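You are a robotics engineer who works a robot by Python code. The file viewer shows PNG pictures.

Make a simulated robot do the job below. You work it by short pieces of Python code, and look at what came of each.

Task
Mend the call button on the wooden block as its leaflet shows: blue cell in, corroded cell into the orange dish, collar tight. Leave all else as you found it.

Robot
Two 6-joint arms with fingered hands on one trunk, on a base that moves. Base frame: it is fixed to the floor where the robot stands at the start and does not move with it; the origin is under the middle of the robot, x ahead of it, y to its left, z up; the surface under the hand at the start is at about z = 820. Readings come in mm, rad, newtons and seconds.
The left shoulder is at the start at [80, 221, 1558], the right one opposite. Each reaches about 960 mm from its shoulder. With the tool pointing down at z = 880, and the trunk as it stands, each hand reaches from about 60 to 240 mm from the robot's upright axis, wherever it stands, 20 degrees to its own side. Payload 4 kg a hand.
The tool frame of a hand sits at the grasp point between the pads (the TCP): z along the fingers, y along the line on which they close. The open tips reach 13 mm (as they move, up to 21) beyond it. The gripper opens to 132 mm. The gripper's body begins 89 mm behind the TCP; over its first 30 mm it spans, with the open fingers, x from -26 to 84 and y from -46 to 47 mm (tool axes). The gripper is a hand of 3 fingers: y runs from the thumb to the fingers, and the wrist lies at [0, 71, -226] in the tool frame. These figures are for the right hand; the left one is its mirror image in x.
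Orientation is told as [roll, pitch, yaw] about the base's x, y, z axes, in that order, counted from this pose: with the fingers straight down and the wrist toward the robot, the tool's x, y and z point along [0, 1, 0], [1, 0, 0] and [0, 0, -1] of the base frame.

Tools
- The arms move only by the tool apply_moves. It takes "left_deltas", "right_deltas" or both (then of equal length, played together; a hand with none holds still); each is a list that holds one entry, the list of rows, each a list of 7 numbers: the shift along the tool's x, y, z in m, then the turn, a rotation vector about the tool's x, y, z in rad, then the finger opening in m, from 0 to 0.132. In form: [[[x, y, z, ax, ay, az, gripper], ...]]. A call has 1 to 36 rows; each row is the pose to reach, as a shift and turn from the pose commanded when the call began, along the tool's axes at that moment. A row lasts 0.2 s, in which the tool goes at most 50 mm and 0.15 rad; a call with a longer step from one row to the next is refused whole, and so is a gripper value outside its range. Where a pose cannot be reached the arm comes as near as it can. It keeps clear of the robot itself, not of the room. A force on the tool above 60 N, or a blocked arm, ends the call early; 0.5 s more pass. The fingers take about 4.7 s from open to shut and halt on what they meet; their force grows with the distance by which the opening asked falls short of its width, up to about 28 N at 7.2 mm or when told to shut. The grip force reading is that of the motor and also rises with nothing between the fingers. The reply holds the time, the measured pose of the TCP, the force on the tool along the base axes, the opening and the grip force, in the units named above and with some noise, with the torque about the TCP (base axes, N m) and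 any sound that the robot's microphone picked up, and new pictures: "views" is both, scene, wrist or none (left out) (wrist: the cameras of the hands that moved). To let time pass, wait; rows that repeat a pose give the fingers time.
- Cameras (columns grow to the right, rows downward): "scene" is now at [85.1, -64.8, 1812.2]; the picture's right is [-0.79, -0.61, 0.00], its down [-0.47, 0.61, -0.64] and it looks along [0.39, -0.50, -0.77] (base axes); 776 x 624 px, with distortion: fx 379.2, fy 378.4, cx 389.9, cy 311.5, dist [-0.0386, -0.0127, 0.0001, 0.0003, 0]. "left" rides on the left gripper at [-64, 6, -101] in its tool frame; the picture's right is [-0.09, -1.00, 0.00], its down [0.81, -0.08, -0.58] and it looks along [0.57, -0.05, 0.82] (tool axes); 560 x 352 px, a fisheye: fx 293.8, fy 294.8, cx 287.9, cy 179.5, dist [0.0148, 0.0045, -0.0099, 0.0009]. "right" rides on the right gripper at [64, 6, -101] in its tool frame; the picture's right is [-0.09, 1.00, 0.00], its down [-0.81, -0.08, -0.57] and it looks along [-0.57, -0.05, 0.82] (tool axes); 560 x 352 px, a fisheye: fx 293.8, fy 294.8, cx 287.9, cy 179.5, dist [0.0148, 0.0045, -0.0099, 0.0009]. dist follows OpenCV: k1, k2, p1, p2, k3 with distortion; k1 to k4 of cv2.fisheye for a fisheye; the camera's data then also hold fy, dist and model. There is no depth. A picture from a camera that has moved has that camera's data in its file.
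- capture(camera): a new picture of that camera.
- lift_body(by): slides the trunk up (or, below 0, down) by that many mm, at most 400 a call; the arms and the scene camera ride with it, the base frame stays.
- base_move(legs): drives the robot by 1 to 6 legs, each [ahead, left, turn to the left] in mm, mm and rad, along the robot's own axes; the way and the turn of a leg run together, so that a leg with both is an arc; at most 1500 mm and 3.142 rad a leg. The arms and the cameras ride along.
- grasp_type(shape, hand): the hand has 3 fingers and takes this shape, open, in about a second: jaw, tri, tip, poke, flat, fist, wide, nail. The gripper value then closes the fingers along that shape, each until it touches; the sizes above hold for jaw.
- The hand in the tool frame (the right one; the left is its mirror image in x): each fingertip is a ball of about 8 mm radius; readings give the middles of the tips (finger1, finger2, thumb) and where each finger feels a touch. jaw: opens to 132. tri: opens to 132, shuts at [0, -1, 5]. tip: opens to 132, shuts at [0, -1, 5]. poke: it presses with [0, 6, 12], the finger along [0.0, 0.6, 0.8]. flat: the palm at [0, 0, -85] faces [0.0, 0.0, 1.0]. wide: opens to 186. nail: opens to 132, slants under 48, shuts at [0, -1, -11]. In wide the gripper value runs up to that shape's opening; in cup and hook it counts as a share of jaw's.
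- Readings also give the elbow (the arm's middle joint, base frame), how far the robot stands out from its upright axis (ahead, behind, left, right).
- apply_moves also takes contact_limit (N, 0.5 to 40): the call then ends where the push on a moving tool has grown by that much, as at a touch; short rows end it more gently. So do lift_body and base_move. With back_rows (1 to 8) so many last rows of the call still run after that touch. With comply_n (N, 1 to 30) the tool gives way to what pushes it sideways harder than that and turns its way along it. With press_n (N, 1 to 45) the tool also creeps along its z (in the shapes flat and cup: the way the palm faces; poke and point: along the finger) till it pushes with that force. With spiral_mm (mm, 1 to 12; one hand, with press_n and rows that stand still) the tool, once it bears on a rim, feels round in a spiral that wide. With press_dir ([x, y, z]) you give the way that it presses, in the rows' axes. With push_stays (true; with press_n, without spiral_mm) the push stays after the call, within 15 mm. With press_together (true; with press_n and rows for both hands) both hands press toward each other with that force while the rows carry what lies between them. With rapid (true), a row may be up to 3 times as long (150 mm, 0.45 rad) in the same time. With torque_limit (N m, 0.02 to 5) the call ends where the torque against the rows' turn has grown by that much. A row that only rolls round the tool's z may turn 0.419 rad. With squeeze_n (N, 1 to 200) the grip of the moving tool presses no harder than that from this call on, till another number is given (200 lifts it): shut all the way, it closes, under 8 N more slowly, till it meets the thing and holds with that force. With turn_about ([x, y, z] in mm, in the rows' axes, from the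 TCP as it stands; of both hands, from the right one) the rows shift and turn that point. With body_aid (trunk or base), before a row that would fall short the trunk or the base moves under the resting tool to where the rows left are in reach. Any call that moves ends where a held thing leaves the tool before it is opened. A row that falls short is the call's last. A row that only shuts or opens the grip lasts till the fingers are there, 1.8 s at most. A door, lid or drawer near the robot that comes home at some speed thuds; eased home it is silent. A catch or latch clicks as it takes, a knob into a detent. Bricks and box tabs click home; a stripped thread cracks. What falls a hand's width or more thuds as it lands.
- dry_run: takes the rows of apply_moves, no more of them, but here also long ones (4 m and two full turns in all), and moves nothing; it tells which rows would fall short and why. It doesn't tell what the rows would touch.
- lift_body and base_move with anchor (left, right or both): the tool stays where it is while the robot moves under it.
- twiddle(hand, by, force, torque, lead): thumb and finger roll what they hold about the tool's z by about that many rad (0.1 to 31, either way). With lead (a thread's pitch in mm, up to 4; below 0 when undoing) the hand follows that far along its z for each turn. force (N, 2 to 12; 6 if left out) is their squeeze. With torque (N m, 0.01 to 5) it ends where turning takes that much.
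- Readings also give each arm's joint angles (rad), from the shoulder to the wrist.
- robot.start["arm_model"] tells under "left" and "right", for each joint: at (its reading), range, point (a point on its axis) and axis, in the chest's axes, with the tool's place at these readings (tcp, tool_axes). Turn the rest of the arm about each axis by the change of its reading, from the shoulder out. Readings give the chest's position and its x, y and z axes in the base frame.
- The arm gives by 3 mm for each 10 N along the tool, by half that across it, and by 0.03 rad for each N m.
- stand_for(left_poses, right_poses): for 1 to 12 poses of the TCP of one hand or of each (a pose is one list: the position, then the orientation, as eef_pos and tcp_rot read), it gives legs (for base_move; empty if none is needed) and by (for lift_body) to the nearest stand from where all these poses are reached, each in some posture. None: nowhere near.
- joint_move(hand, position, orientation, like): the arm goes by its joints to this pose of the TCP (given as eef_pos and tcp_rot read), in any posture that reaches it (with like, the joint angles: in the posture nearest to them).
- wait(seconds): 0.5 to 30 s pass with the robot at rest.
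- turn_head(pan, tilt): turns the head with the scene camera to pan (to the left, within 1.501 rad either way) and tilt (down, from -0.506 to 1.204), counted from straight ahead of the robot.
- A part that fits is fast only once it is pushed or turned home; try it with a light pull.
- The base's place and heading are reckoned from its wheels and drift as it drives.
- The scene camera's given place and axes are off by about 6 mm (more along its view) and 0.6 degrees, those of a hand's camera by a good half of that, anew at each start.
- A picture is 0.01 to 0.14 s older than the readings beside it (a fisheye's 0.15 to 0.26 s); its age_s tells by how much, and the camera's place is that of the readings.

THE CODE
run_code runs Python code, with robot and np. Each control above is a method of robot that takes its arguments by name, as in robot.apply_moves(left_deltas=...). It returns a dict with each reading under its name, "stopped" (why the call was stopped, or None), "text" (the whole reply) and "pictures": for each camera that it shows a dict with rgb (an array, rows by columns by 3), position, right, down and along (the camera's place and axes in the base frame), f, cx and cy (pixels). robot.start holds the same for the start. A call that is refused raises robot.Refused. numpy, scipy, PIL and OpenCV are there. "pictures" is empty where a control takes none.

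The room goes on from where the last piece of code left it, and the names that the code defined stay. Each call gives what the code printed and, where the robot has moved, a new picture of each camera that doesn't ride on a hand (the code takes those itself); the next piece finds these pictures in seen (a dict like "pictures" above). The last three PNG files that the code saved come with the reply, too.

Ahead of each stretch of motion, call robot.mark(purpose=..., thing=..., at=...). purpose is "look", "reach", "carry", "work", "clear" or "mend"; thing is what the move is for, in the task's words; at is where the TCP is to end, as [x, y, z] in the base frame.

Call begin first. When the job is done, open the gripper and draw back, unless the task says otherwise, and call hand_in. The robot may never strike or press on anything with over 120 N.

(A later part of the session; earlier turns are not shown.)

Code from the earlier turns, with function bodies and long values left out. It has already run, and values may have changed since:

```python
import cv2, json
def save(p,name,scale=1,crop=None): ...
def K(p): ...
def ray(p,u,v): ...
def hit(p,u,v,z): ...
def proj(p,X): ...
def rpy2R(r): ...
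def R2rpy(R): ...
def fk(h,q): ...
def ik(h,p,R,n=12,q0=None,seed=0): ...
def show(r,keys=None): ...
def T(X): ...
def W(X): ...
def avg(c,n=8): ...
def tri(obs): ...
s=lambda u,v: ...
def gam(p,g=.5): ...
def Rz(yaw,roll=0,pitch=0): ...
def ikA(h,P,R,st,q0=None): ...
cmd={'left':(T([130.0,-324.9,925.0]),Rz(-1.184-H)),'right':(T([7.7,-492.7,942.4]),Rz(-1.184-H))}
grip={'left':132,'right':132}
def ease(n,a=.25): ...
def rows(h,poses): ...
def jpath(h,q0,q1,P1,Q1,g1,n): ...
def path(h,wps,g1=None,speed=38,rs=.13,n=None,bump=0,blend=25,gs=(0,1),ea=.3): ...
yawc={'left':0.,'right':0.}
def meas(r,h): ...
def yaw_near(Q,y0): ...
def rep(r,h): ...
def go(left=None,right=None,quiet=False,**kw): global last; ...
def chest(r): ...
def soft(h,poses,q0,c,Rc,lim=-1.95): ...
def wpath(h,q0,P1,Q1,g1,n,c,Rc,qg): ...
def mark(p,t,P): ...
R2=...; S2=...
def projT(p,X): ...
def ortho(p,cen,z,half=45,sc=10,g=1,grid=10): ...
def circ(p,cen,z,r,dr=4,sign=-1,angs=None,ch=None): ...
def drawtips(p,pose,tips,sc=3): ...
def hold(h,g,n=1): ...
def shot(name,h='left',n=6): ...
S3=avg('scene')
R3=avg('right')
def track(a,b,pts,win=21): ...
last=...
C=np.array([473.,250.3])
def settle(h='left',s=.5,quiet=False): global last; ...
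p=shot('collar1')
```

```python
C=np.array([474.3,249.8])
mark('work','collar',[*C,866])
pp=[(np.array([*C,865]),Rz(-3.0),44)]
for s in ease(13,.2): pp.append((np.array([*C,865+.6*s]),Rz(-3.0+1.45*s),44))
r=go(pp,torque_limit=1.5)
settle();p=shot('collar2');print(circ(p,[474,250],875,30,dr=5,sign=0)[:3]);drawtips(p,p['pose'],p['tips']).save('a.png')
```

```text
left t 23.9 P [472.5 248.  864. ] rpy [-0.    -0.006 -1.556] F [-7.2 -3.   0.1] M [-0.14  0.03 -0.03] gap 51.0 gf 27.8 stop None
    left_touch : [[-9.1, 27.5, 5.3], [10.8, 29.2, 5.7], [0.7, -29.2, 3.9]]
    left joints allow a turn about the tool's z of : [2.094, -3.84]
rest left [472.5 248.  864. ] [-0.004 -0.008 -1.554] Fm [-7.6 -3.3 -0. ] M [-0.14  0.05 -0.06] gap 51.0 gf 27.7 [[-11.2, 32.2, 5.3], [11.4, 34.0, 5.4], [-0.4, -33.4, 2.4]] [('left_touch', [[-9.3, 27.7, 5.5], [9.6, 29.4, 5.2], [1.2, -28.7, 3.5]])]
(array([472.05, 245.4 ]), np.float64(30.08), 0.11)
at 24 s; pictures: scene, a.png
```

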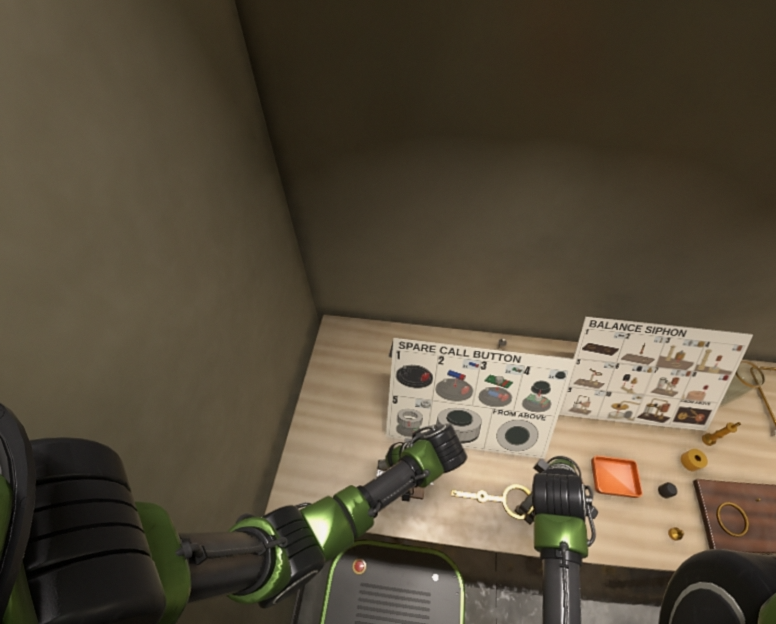

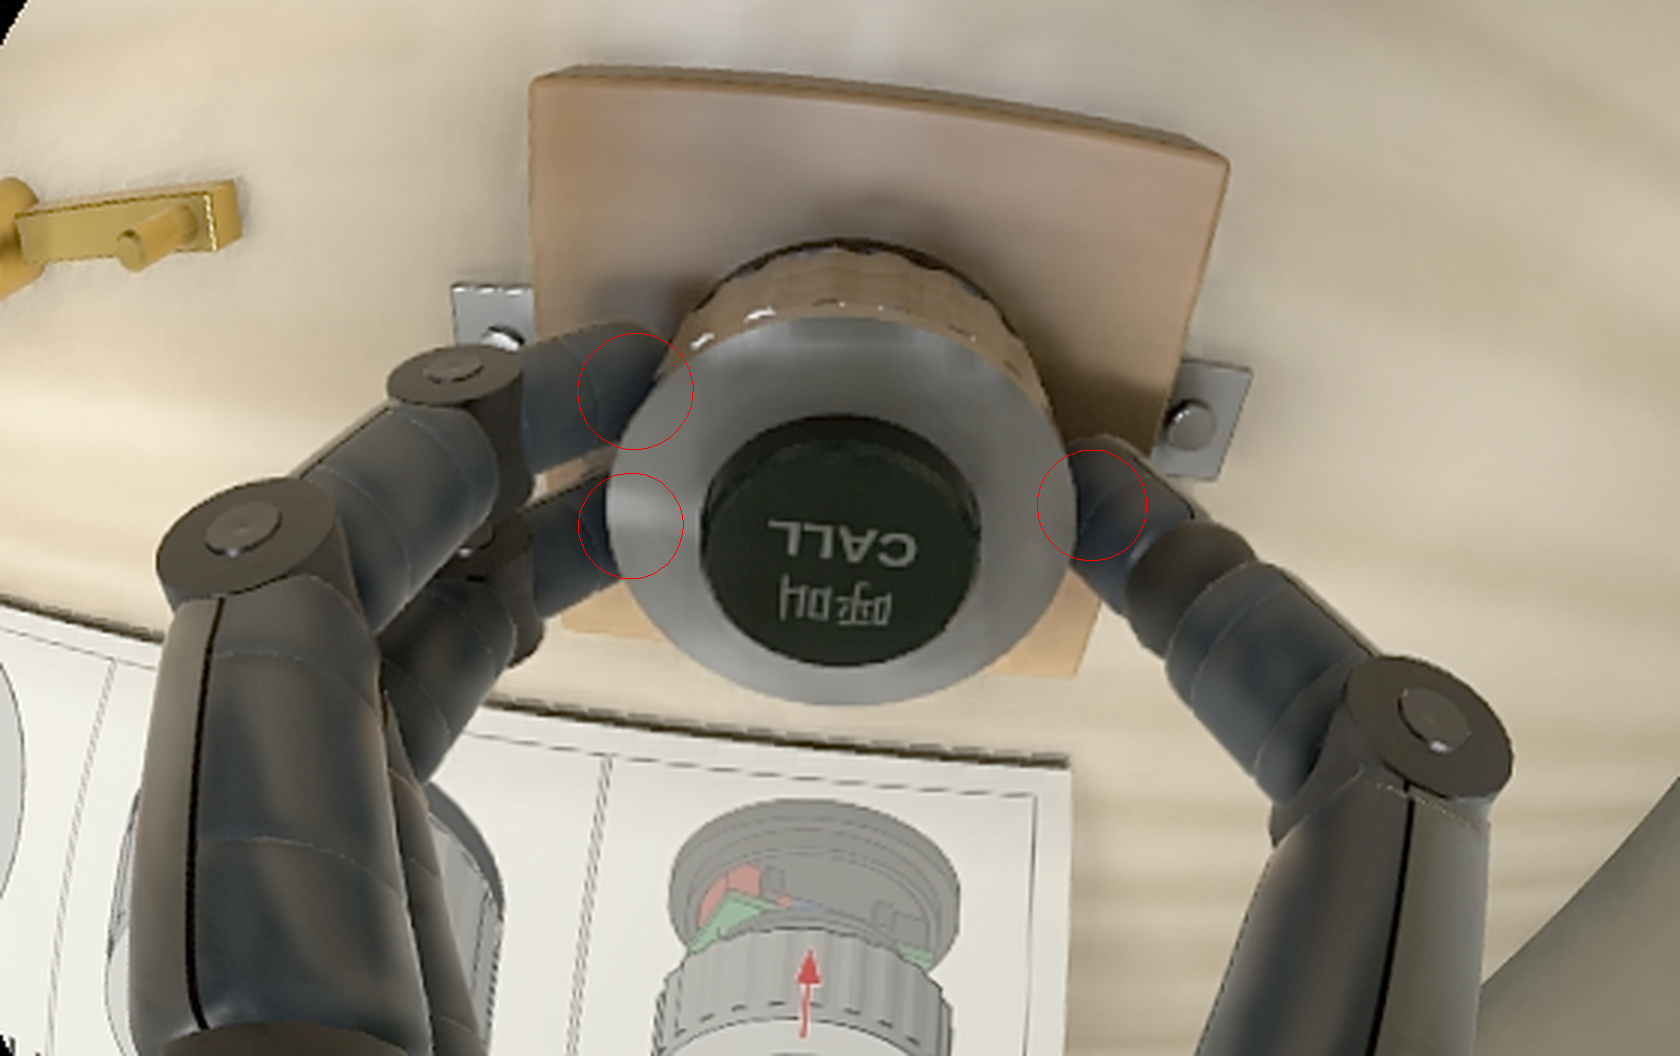

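```python
C=np.array([474.4,247.8])
def stroke(y1,z1,off,g,step=.14,h='left'):
    y0=yawc[h];z0=cmd[h][0][2];n=2
    while np.diff(np.r_[0,ease(n,.12)]).max()*abs(y1-y0)>step: n+=1
    out=[]
    for s in ease(n,.12):
        Q=Rz(y0+(y1-y0)*s); out.append((np.array([*C,z0+(z1-z0)*s])-Q@np.array([*off,0]),Q,g))
    return out
pp=stroke(2.2,868.5,[2.3,.3],47,step=.145)
print(len(pp),robot.dry_run(left_deltas=rows('left',pp))['text'])
r=go(pp,torque_limit=1.0)
settle();p=shot('collar3');print(circ(p,[474,250],876.5,30,dr=5,sign=0)[:3]);drawtips(p,p['pose'],p['tips']).save('a.png')
q=shot('r3','right');save(q,'b.png',8,(360,215,470,315))
```

```text
29 left hand would fall short: row 24, 25, 26, 27, 28, 29 (row 24: joint 6 at its end (1 is at the shoulder); short by 2.0 mm and 0.838 rad; another posture of the arm reaches the last pose; with body_aid the robot looks for a place from which the rows are in reach)
left fingertips at the last pose, as now bent (base frame): [[437.0, -326.0, 863.0], [418.0, -311.0, 863.0], [392.0, -376.0, 865.0]]
left t 30.6 P [477.5 249.5 865.8] rpy [-0.005  0.003  2.198] F [ 0.8  2.2 -2.8] M [ 0.05  0.01 -0.03] gap 51.0 gf 15.8 stop None
    left_touch : [[-9.2, 27.1, 4.7], [10.5, 28.9, 5.3], [1.6, -29.2, 3.9]]
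    left joints allow a turn about the tool's z of : [5.934, -0.175]
rest left [477.5 249.5 865.8] [-0.006  0.005  2.197] Fm [ 1.9  1.  -2.5] M [ 0.06  0.03 -0.02] gap 51.0 gf 16.1 [[-11.2, 32.2, 5.3], [11.4, 34.0, 5.4], [-1.3, -35.3, 3.6]] [('left_touch', [[-9.3, 26.6, 4.8], [9.9, 28.9, 5.2], [0.4, -29.3, 4.2]])]
(array([476.46, 252.23]), np.float64(29.43), 0.08)
at 31 s; pictures: scene, a.png, b.png
```

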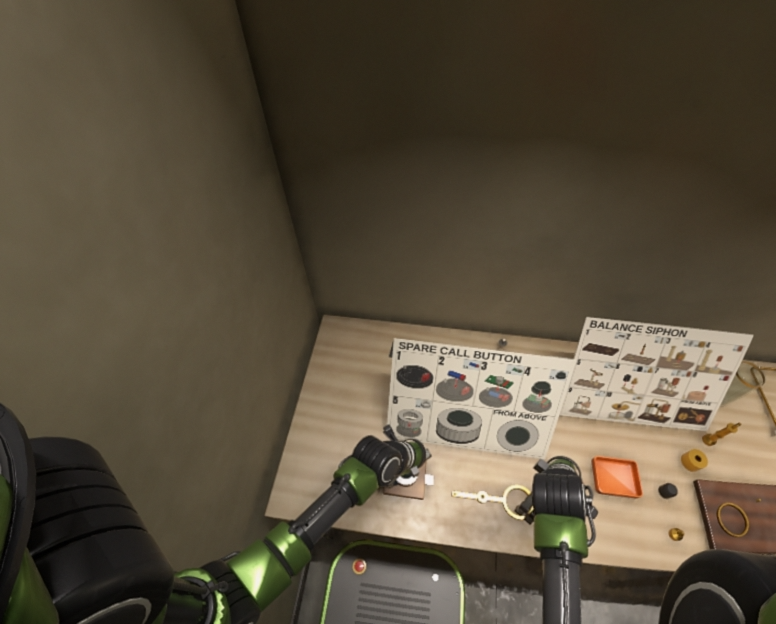

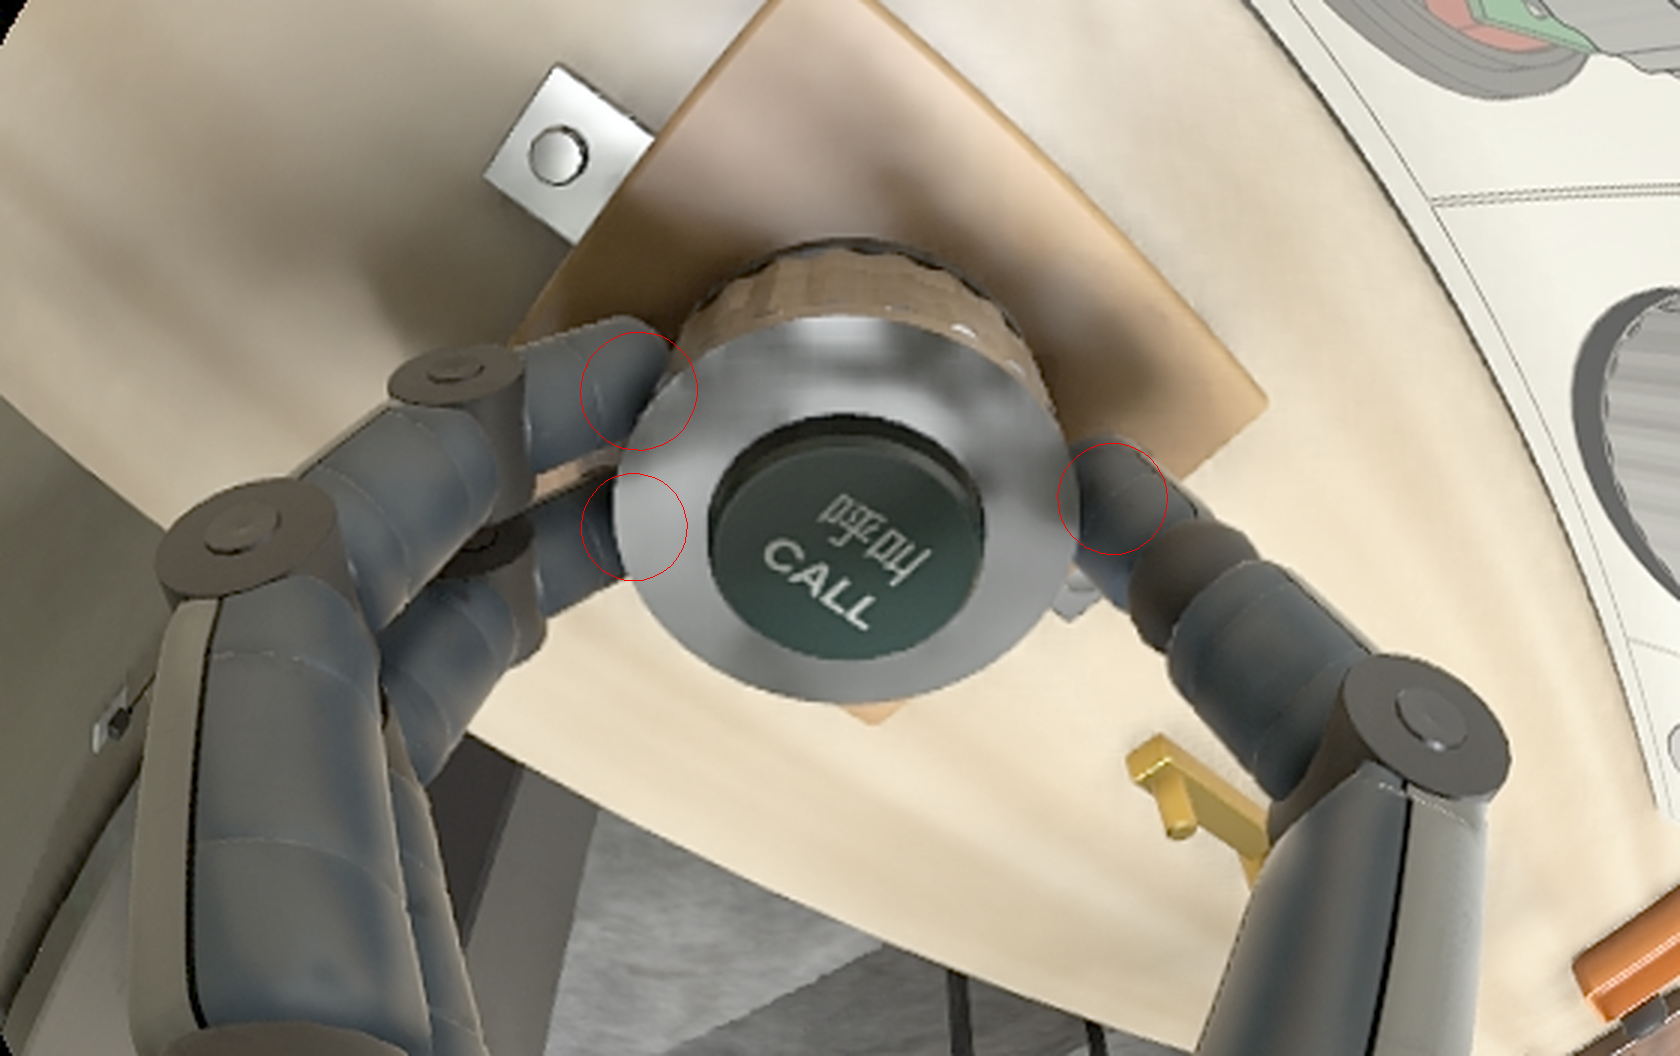

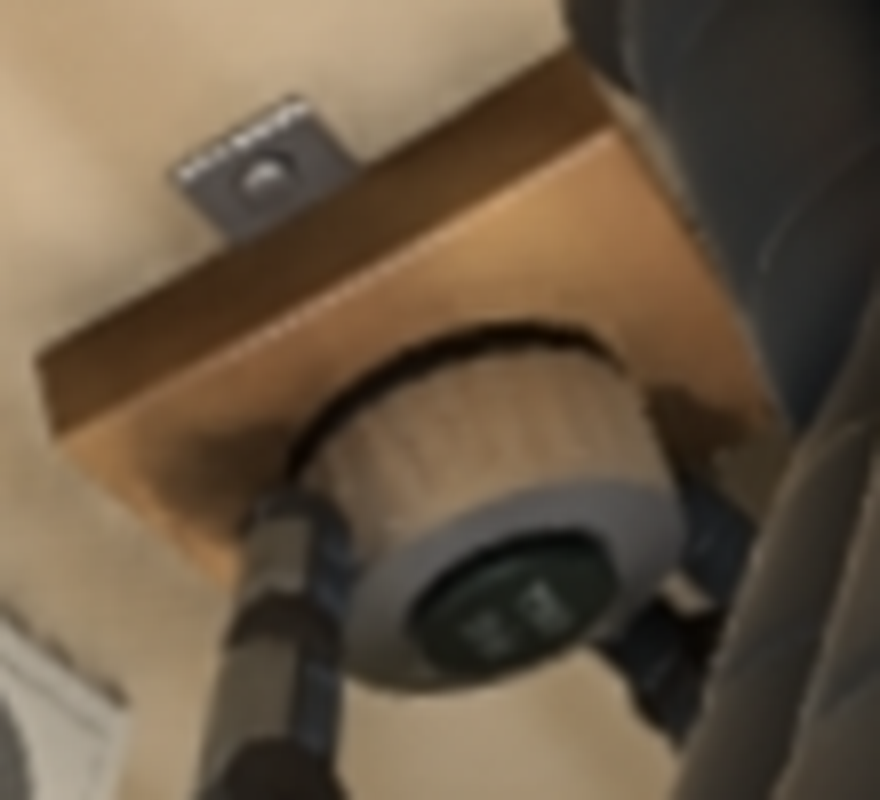

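```python
def line(h,d,n,g=None):
    P,Q=cmd[h]; return [(P+np.array(d,float)*(i+1)/n,Q,grip[h] if g is None else g) for i in range(n)]
cmd['left']=(meas(last,'left')[0],cmd['left'][1])
mark('work','collar',cmd['left'][0]+[0,0,3])
keep=cmd['left']
r=go(line('left',[0,0,3],3),contact_limit=5)
settle();p=shot('collar4');print(circ(p,[476,252],876.5,30,dr=5,sign=0)[:3]);drawtips(p,p['pose'],p['tips']).save('a.png')
```

```text
left t 32.4 P [477.5 249.5 865.8] rpy [-0.006  0.005  2.197] F [ 1.1  1.5 -4.2] M [0.04 0.06 0.01] gap 50.9 gf 16.3 stop stopped in row 3 (left hand): the force on the tool changed by as much as was asked; the commanded pose now lies on the row's line, as far along as the tool got
    left_touch : [[-9.1, 27.3, 5.1], [10.6, 29.0, 4.8], [1.6, -29.1, 5.0]]
    left joints allow a turn about the tool's z of : [5.934, -0.175]
    stopped in row 3 (left hand) : the force on the tool changed by as much as was asked; the commanded pose now lies on the row's line, as far along as the tool got
rest left [477.6 249.5 865.7] [-0.006  0.005  2.197] Fm [ 0.8  1.4 -2.9] M [ 0.05  0.03 -0.07] gap 50.9 gf 16.1 [[-11.2, 32.2, 5.3], [11.4, 34.0, 5.4], [-1.3, -35.3, 3.6]] [('left_touch', [[-9.3, 27.5, 5.1], [10.0, 29.0, 5.7], [0.8, -29.4, 4.1]])]
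(array([476.48, 252.28]), np.float64(29.42), 0.09)
at 33 s; pictures: scene, a.png
```

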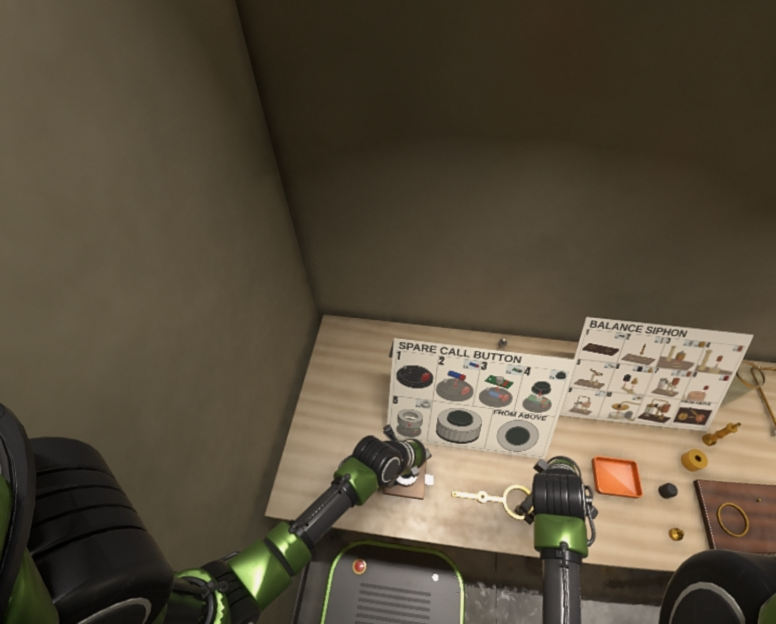

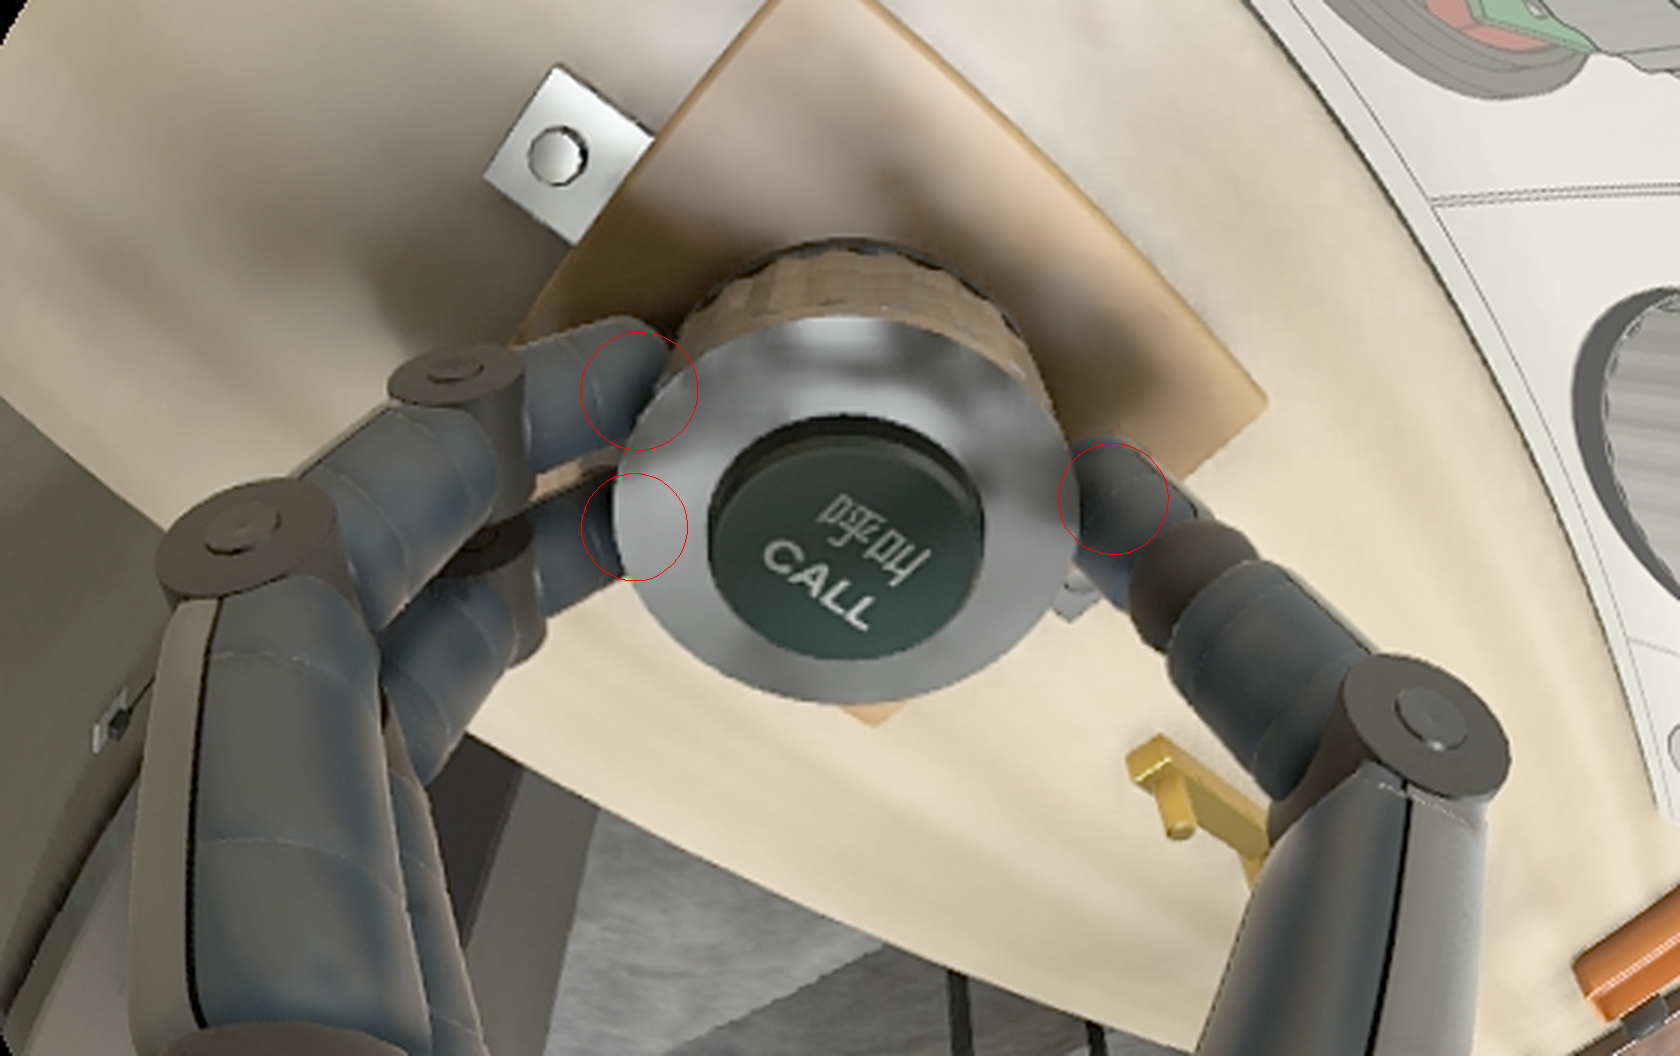

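```python
C=np.array([474.6,248.0])
def rollback(y1,P1,g,h='left',step=.34):
    y0=yawc[h];P0=cmd[h][0];sg=np.sign(y1-y0);tot=abs(y1-y0)
    ramp=[.06,.14,.24]; mid=tot-2*sum(ramp); n=int(np.ceil(mid/step))
    ys=y0+sg*np.cumsum(ramp+[mid/n]*n+ramp[::-1])
    return [(P0+(np.array(P1)-P0)*min(1,(i+1)/2),Rz(y),g) for i,y in enumerate(ys)]
cmd['left']=(np.array([477.2,249.3,866.8]),Rz(2.2));yawc['left']=2.2
mark('reach','collar',[*C,866])
r=go(hold('left',72)+rollback(-3.2,[*C,866],72))
r=go(hold('left',47));settle()
mark('work','collar',[*C,869])
pp=stroke(2.2,868.5,[0,0],47,step=.145);print(len(pp))
# pure rolls may be longer: keep the stroke in one call
y0=yawc['left'];P0=cmd['left'][0]
pp=[(P0+[0,0,2.5*s],Rz(y0+(2.2-y0)*s),47) for s in ease(28,.12)]
try: r=go(pp,torque_limit=1.0)
except robot.Refused as e: print(e)
settle();p=shot('collar5');print(circ(p,[476,252],876.5,30,dr=5,sign=0)[:3]);drawtips(p,p['pose'],p['tips']).save('a.png')
q=shot('r4','right');save(q,'b.png',8,(360,215,470,315))
```

```text
left t 38.5 P [472.2 249.8 865.4] rpy [0.001 0.003 3.088] F [ 0.5 -0.1 -0.4] M [ 0.   -0.02  0.02] gap 72.5 gf 0.1 stop None
    left joints allow a turn about the tool's z of : [0.524, -5.585]
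left t 39.7 P [474.3 247.6 864.2] rpy [0.002 0.    3.09 ] F [ 4.2  1.1 -0.1] M [0.02 0.08 0.03] gap 52.3 gf 22.7 stop None
    left_mean force : [1.13, -2.4, 0.06]
    left_touch : [[-9.9, 27.2, 4.0], [9.6, 28.1, 4.6], [1.8, -28.9, 3.3]]
    right_mean force : [-0.14, -0.1, 0.23]
    left joints allow a turn about the tool's z of : [0.524, -5.585]
rest left [474.1 247.5 864.4] [0.002 0.    3.09 ] Fm [4.  0.5 0.1] M [0.03 0.08 0.02] gap 52.2 gf 20.5 [[-11.3, 32.2, 5.3], [11.9, 32.6, 5.0], [0.7, -34.9, 3.3]] [('left_touch', [[-9.7, 27.1, 5.1], [9.2, 28.1, 5.2], [0.8, -29.2, 2.6]])]
42
left t 46.4 P [474.5 246.4 867.8] rpy [0.002 0.006 2.204] F [ 3.6  2.5 -4.7] M [ 0.15  0.06 -0.09] gap 51.4 gf 18.0 stop None
    left_touch : [[-10.8, 27.4, 4.7], [9.7, 27.7, 5.3], [0.4, -29.3, 4.6]]
    left joints allow a turn about the tool's z of : [5.934, -0.175]
rest left [474.4 246.4 867.8] [0.002 0.006 2.204] Fm [ 3.8  2.4 -3.7] M [ 0.09  0.05 -0.03] gap 51.6 gf 18.0 [[-10.7, 32.8, 5.2], [11.9, 32.6, 5.0], [0.0, -34.6, 3.9]] [('left_touch', [[-10.1, 27.0, 4.9], [9.0, 28.0, 5.3], [0.0, -27.8, 4.1]])]
(array([475.24, 249.39]), np.float64(30.28), 0.12)
at 47 s; pictures: scene, a.png, b.png
```

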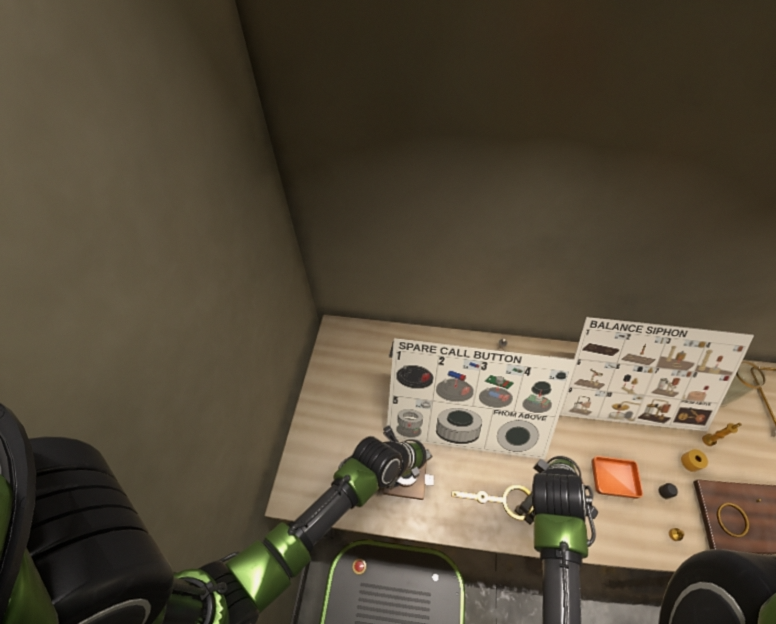

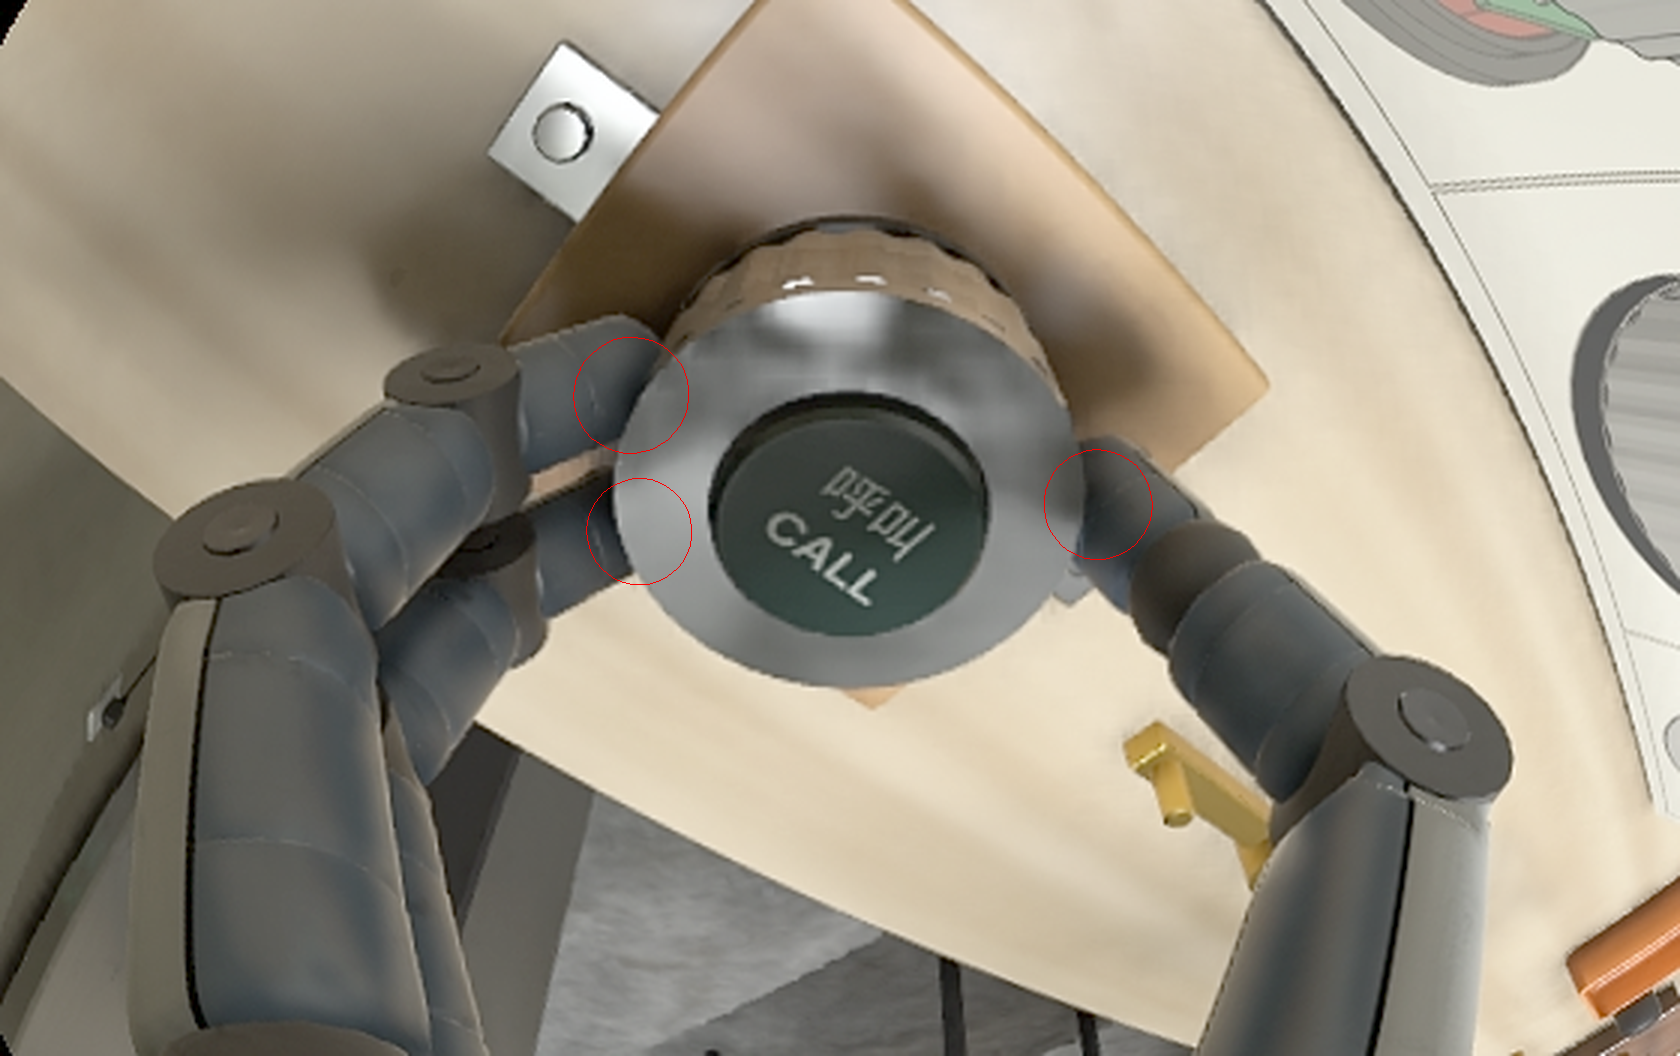

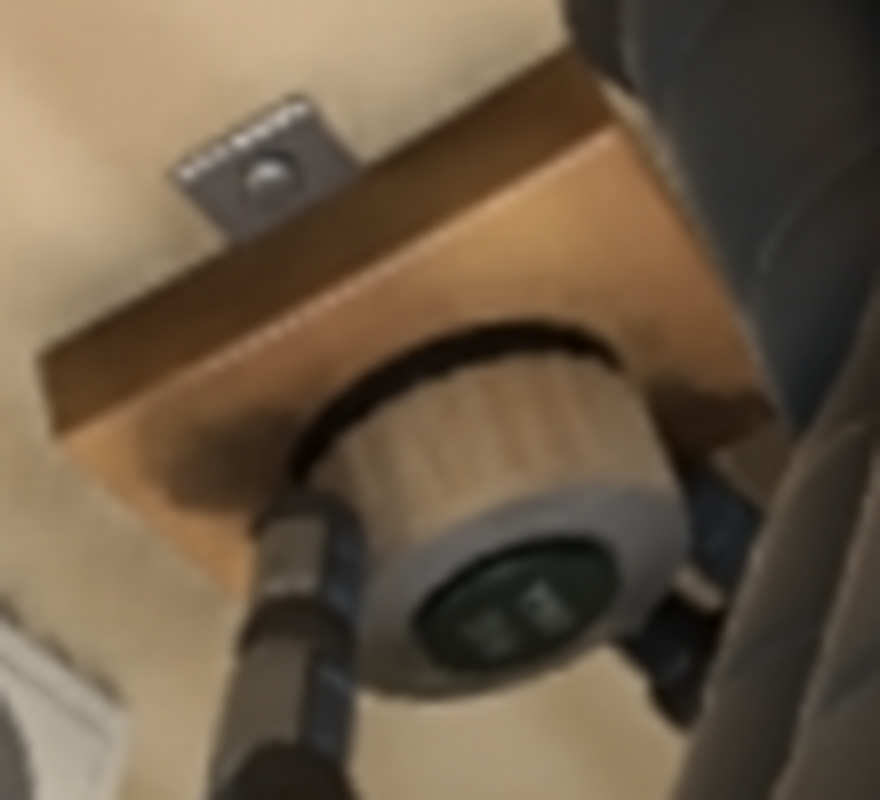

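```python
keep=cmd['left']
mark('work','collar',cmd['left'][0]+[0,0,3])
r=go(line('left',[0.5,0.3,3],3),contact_limit=5)
settle()
```

```text
left t 48.2 P [474.4 247.  867.7] rpy [-0.001  0.005  2.202] F [ 1.6 -2.2 -2.1] M [0.08 0.04 0.02] gap 51.6 gf 18.3 stop stopped in row 3 (left hand): the force on the tool changed by as much as was asked; the commanded pose now lies on the row's line, as far along as the tool got
    left_touch : [[-9.7, 27.2, 5.9], [9.7, 28.0, 4.7], [1.0, -29.6, 4.0]]
    left joints allow a turn about the tool's z of : [5.934, -0.175]
    stopped in row 3 (left hand) : the force on the tool changed by as much as was asked; the commanded pose now lies on the row's line, as far along as the tool got
rest left [474.7 247.9 867.8] [-0.001  0.005  2.2  ] Fm [ 1.4 -2.  -2.3] M [ 0.01  0.05 -0.02] gap 51.6 gf 18.0 [[-11.7, 32.4, 4.4], [11.9, 32.6, 5.0], [0.0, -34.6, 3.9]] [('left_touch', [[-10.0, 27.0, 5.1], [9.7, 27.4, 4.6], [-0.2, -30.3, 3.5]])]
at 49 s; pictures: scene
```

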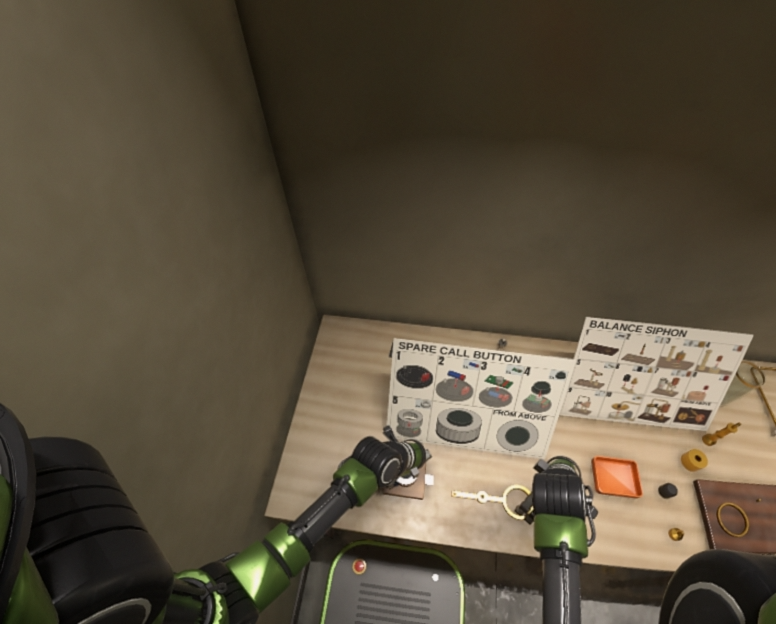

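```python
cmd['left']=(np.array([474.5,248.2,868.5]),Rz(2.2));yawc['left']=2.2
mark('reach','collar',[*C,867])
r=go(hold('left',72)+rollback(-3.2,[*C,867],72))
r=go(hold('left',47));settle()
mark('work','collar',[*C,871])
y0=yawc['left'];P0=cmd['left'][0]
r=go([(P0+[0,0,3.0*s],Rz(y0+(2.2-y0)*s),47) for s in ease(26,.12)],torque_limit=1.0)
settle();p=shot('collar6');print(circ(p,[476,251],879.5,30,dr=5,sign=0)[:3]);drawtips(p,p['pose'],p['tips']).save('a.png')
q=shot('r5','right');save(q,'b.png',8,(360,215,470,315))
```

```text
left t 54.4 P [473.4 247.1 867. ] rpy [0.002 0.006 3.081] F [ 0.2 -0.3 -0.5] M [ 0.01 -0.   -0.03] gap 71.6 gf 0.1 stop None
    left joints allow a turn about the tool's z of : [0.524, -5.585]
left t 55.6 P [474.8 247.2 866. ] rpy [0.003 0.004 3.082] F [ 1.4 -1.1 -0.2] M [0.   0.06 0.  ] gap 51.3 gf 18.9 stop None
    left_mean force : [0.15, -0.9, 0.06]
    left_touch : [[-10.2, 28.0, 4.9], [8.4, 28.1, 5.4], [-0.4, -28.3, 3.3]]
    right_mean force : [-0.01, -0.26, 0.14]
    left joints allow a turn about the tool's z of : [0.524, -5.585]
rest left [474.7 247.2 866.2] [0.003 0.004 3.082] Fm [ 1.4 -0.1 -0.3] M [-0.01  0.04  0.02] gap 51.0 gf 17.5 [[-11.8, 33.1, 4.8], [11.9, 32.4, 6.3], [-0.1, -34.8, 3.3]] [('left_touch', [[-9.9, 28.2, 5.6], [9.2, 28.1, 5.1], [-0.4, -28.1, 2.6]])]
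left t 62.0 P [472.7 247.3 869.2] rpy [0.    0.006 2.203] F [ 1.1 -0.2  0.8] M [0.   0.   0.01] gap 50.9 gf 16.1 stop None
    left_touch : [[-10.3, 27.7, 4.4], [8.7, 28.1, 5.0], [-0.2, -29.3, 3.9]]
    left joints allow a turn about the tool's z of : [5.934, -0.175]
rest left [472.7 247.3 869.1] [-0.001  0.006  2.201] Fm [ 1.8 -0.2  0.3] M [ 0.02 -0.04 -0.05] gap 50.9 gf 15.8 [[-11.8, 33.1, 4.8], [11.9, 32.4, 6.3], [-0.7, -34.9, 4.5]] [('left_touch', [[-10.2, 27.2, 5.0], [8.8, 28.0, 4.4], [0.4, -29.0, 4.4]])]
(array([475.55, 249.63]), np.float64(29.97), 0.17)
at 63 s; pictures: scene, a.png, b.png
```

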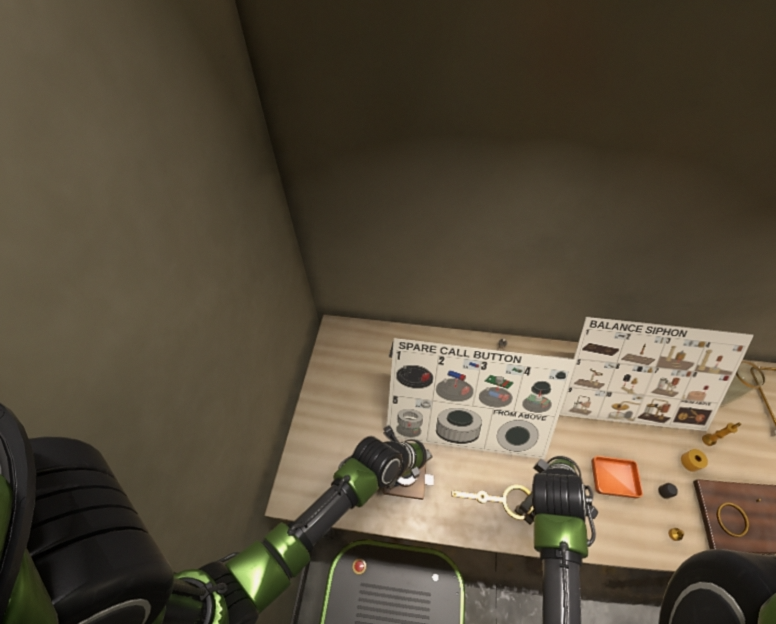

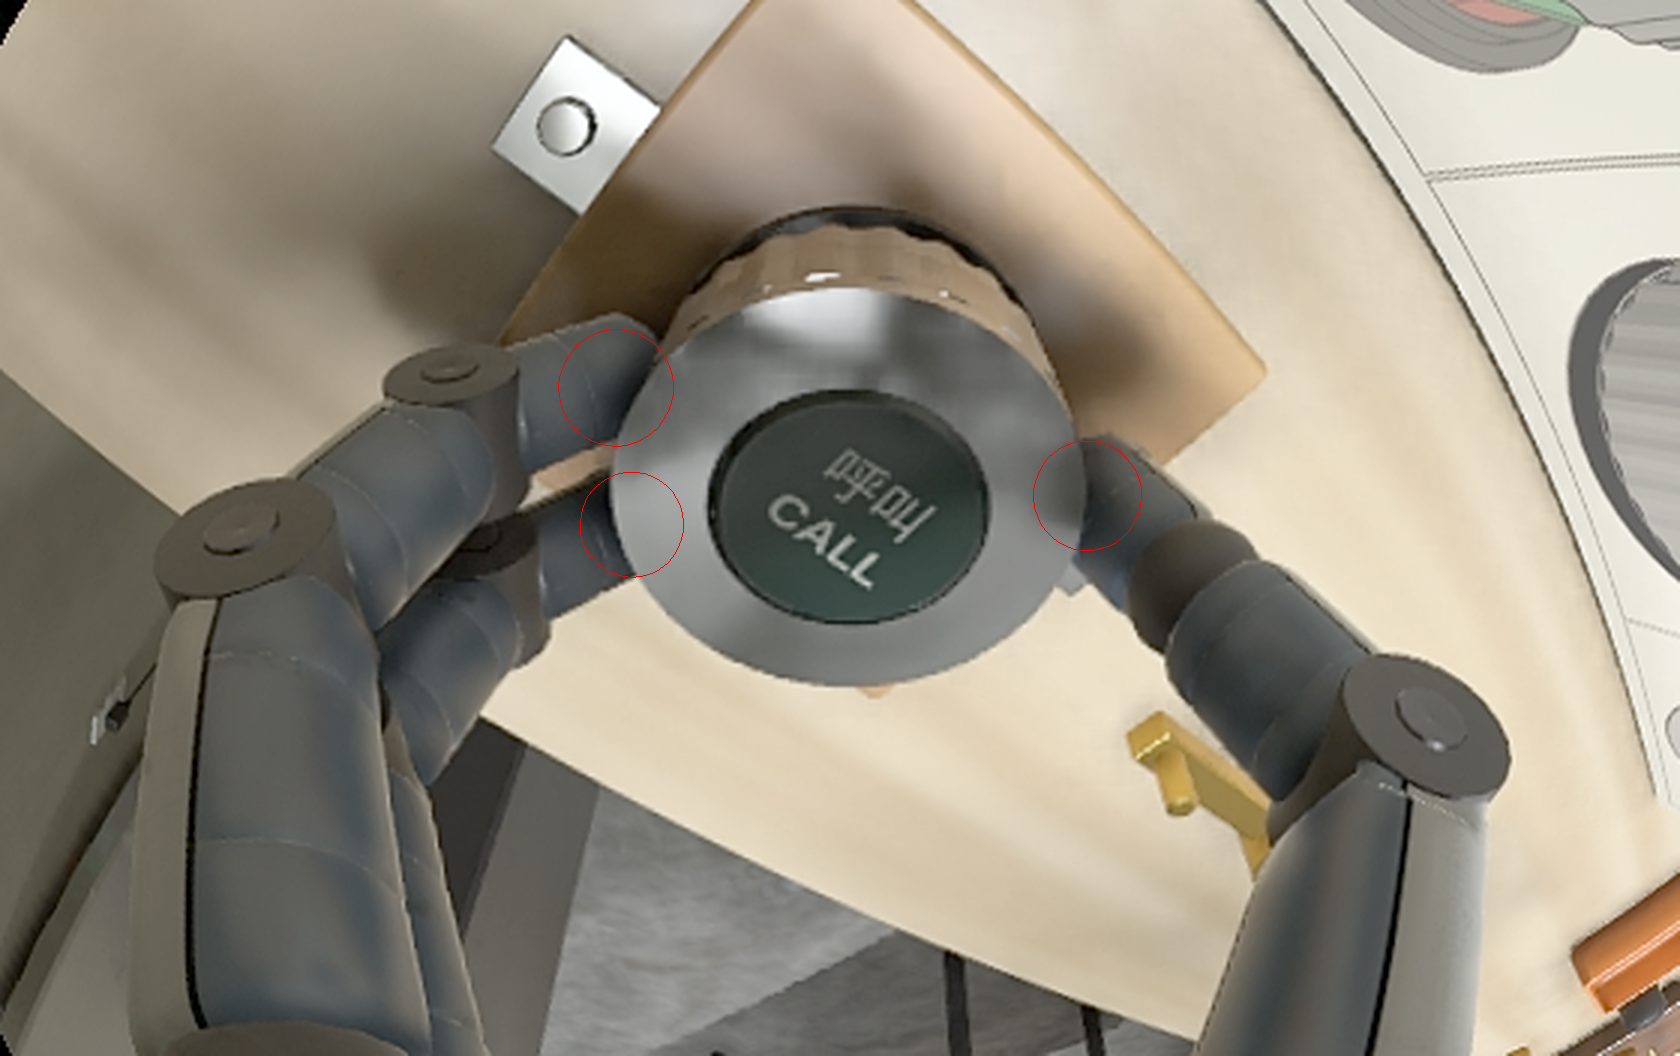

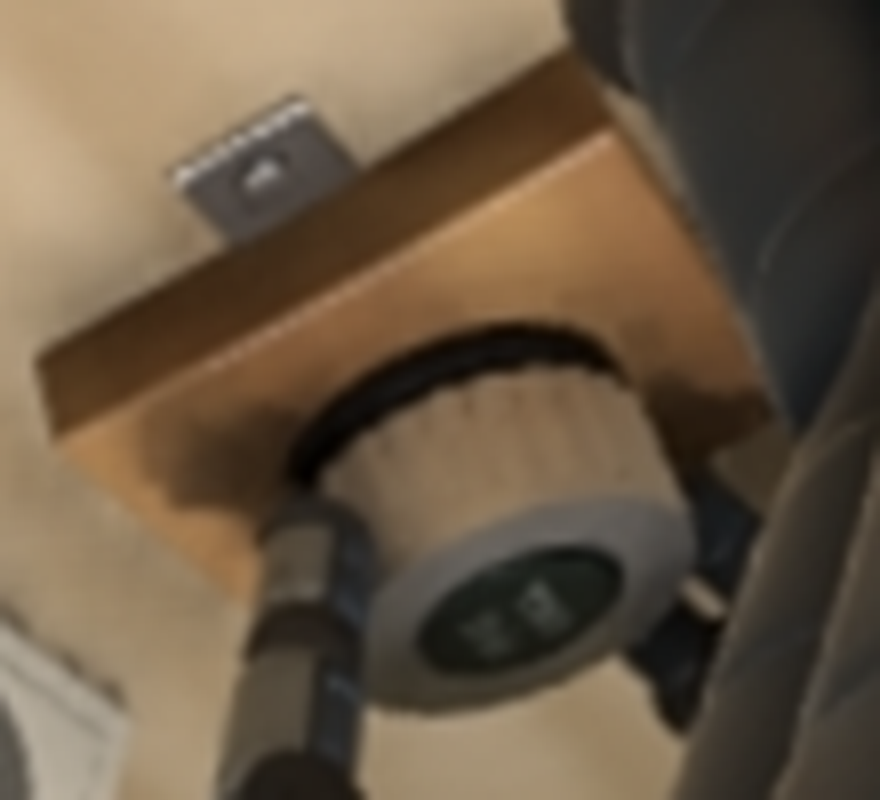

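```python
collar_off_pose=meas(last,'left');collar_off_cmd=cmd['left']
mark('carry','collar',cmd['left'][0]+[0,0,42])
P,Q=cmd['left']
r=go([(P+[.6,0,dz],Q,47) for dz in(1,2.2,4,6.5,10,14,18,23,28,33,38,42)],contact_limit=5)
settle();p=shot('collar7');drawtips(p,p['pose'],p['tips']).save('a.png')
q=shot('r6','right');save(q,'b.png',8,(360,215,480,335))
```

```text
left t 65.4 P [474.2 246.3 912. ] rpy [-0.001  0.006  2.201] F [-0.4 -0.1  0.4] M [-0.    0.02 -0.02] gap 51.0 gf 16.5 stop None
    left_touch : [[-8.7, 28.0, 5.5], [8.5, 28.8, 5.8], [0.1, -28.8, 4.5]]
    left joints allow a turn about the tool's z of : [2.094, -0.175]
rest left [474.6 247.  911.8] [0.    0.004 2.201] Fm [-0.2 -0.2 -0. ] M [0.04 0.01 0.01] gap 51.0 gf 15.6 [[-11.8, 33.1, 4.8], [11.9, 32.4, 6.3], [-0.7, -34.9, 4.5]] [('left_touch', [[-8.8, 28.7, 5.6], [8.7, 27.6, 4.4], [0.4, -28.6, 3.9]])]
at 66 s; pictures: scene, a.png, b.png
```

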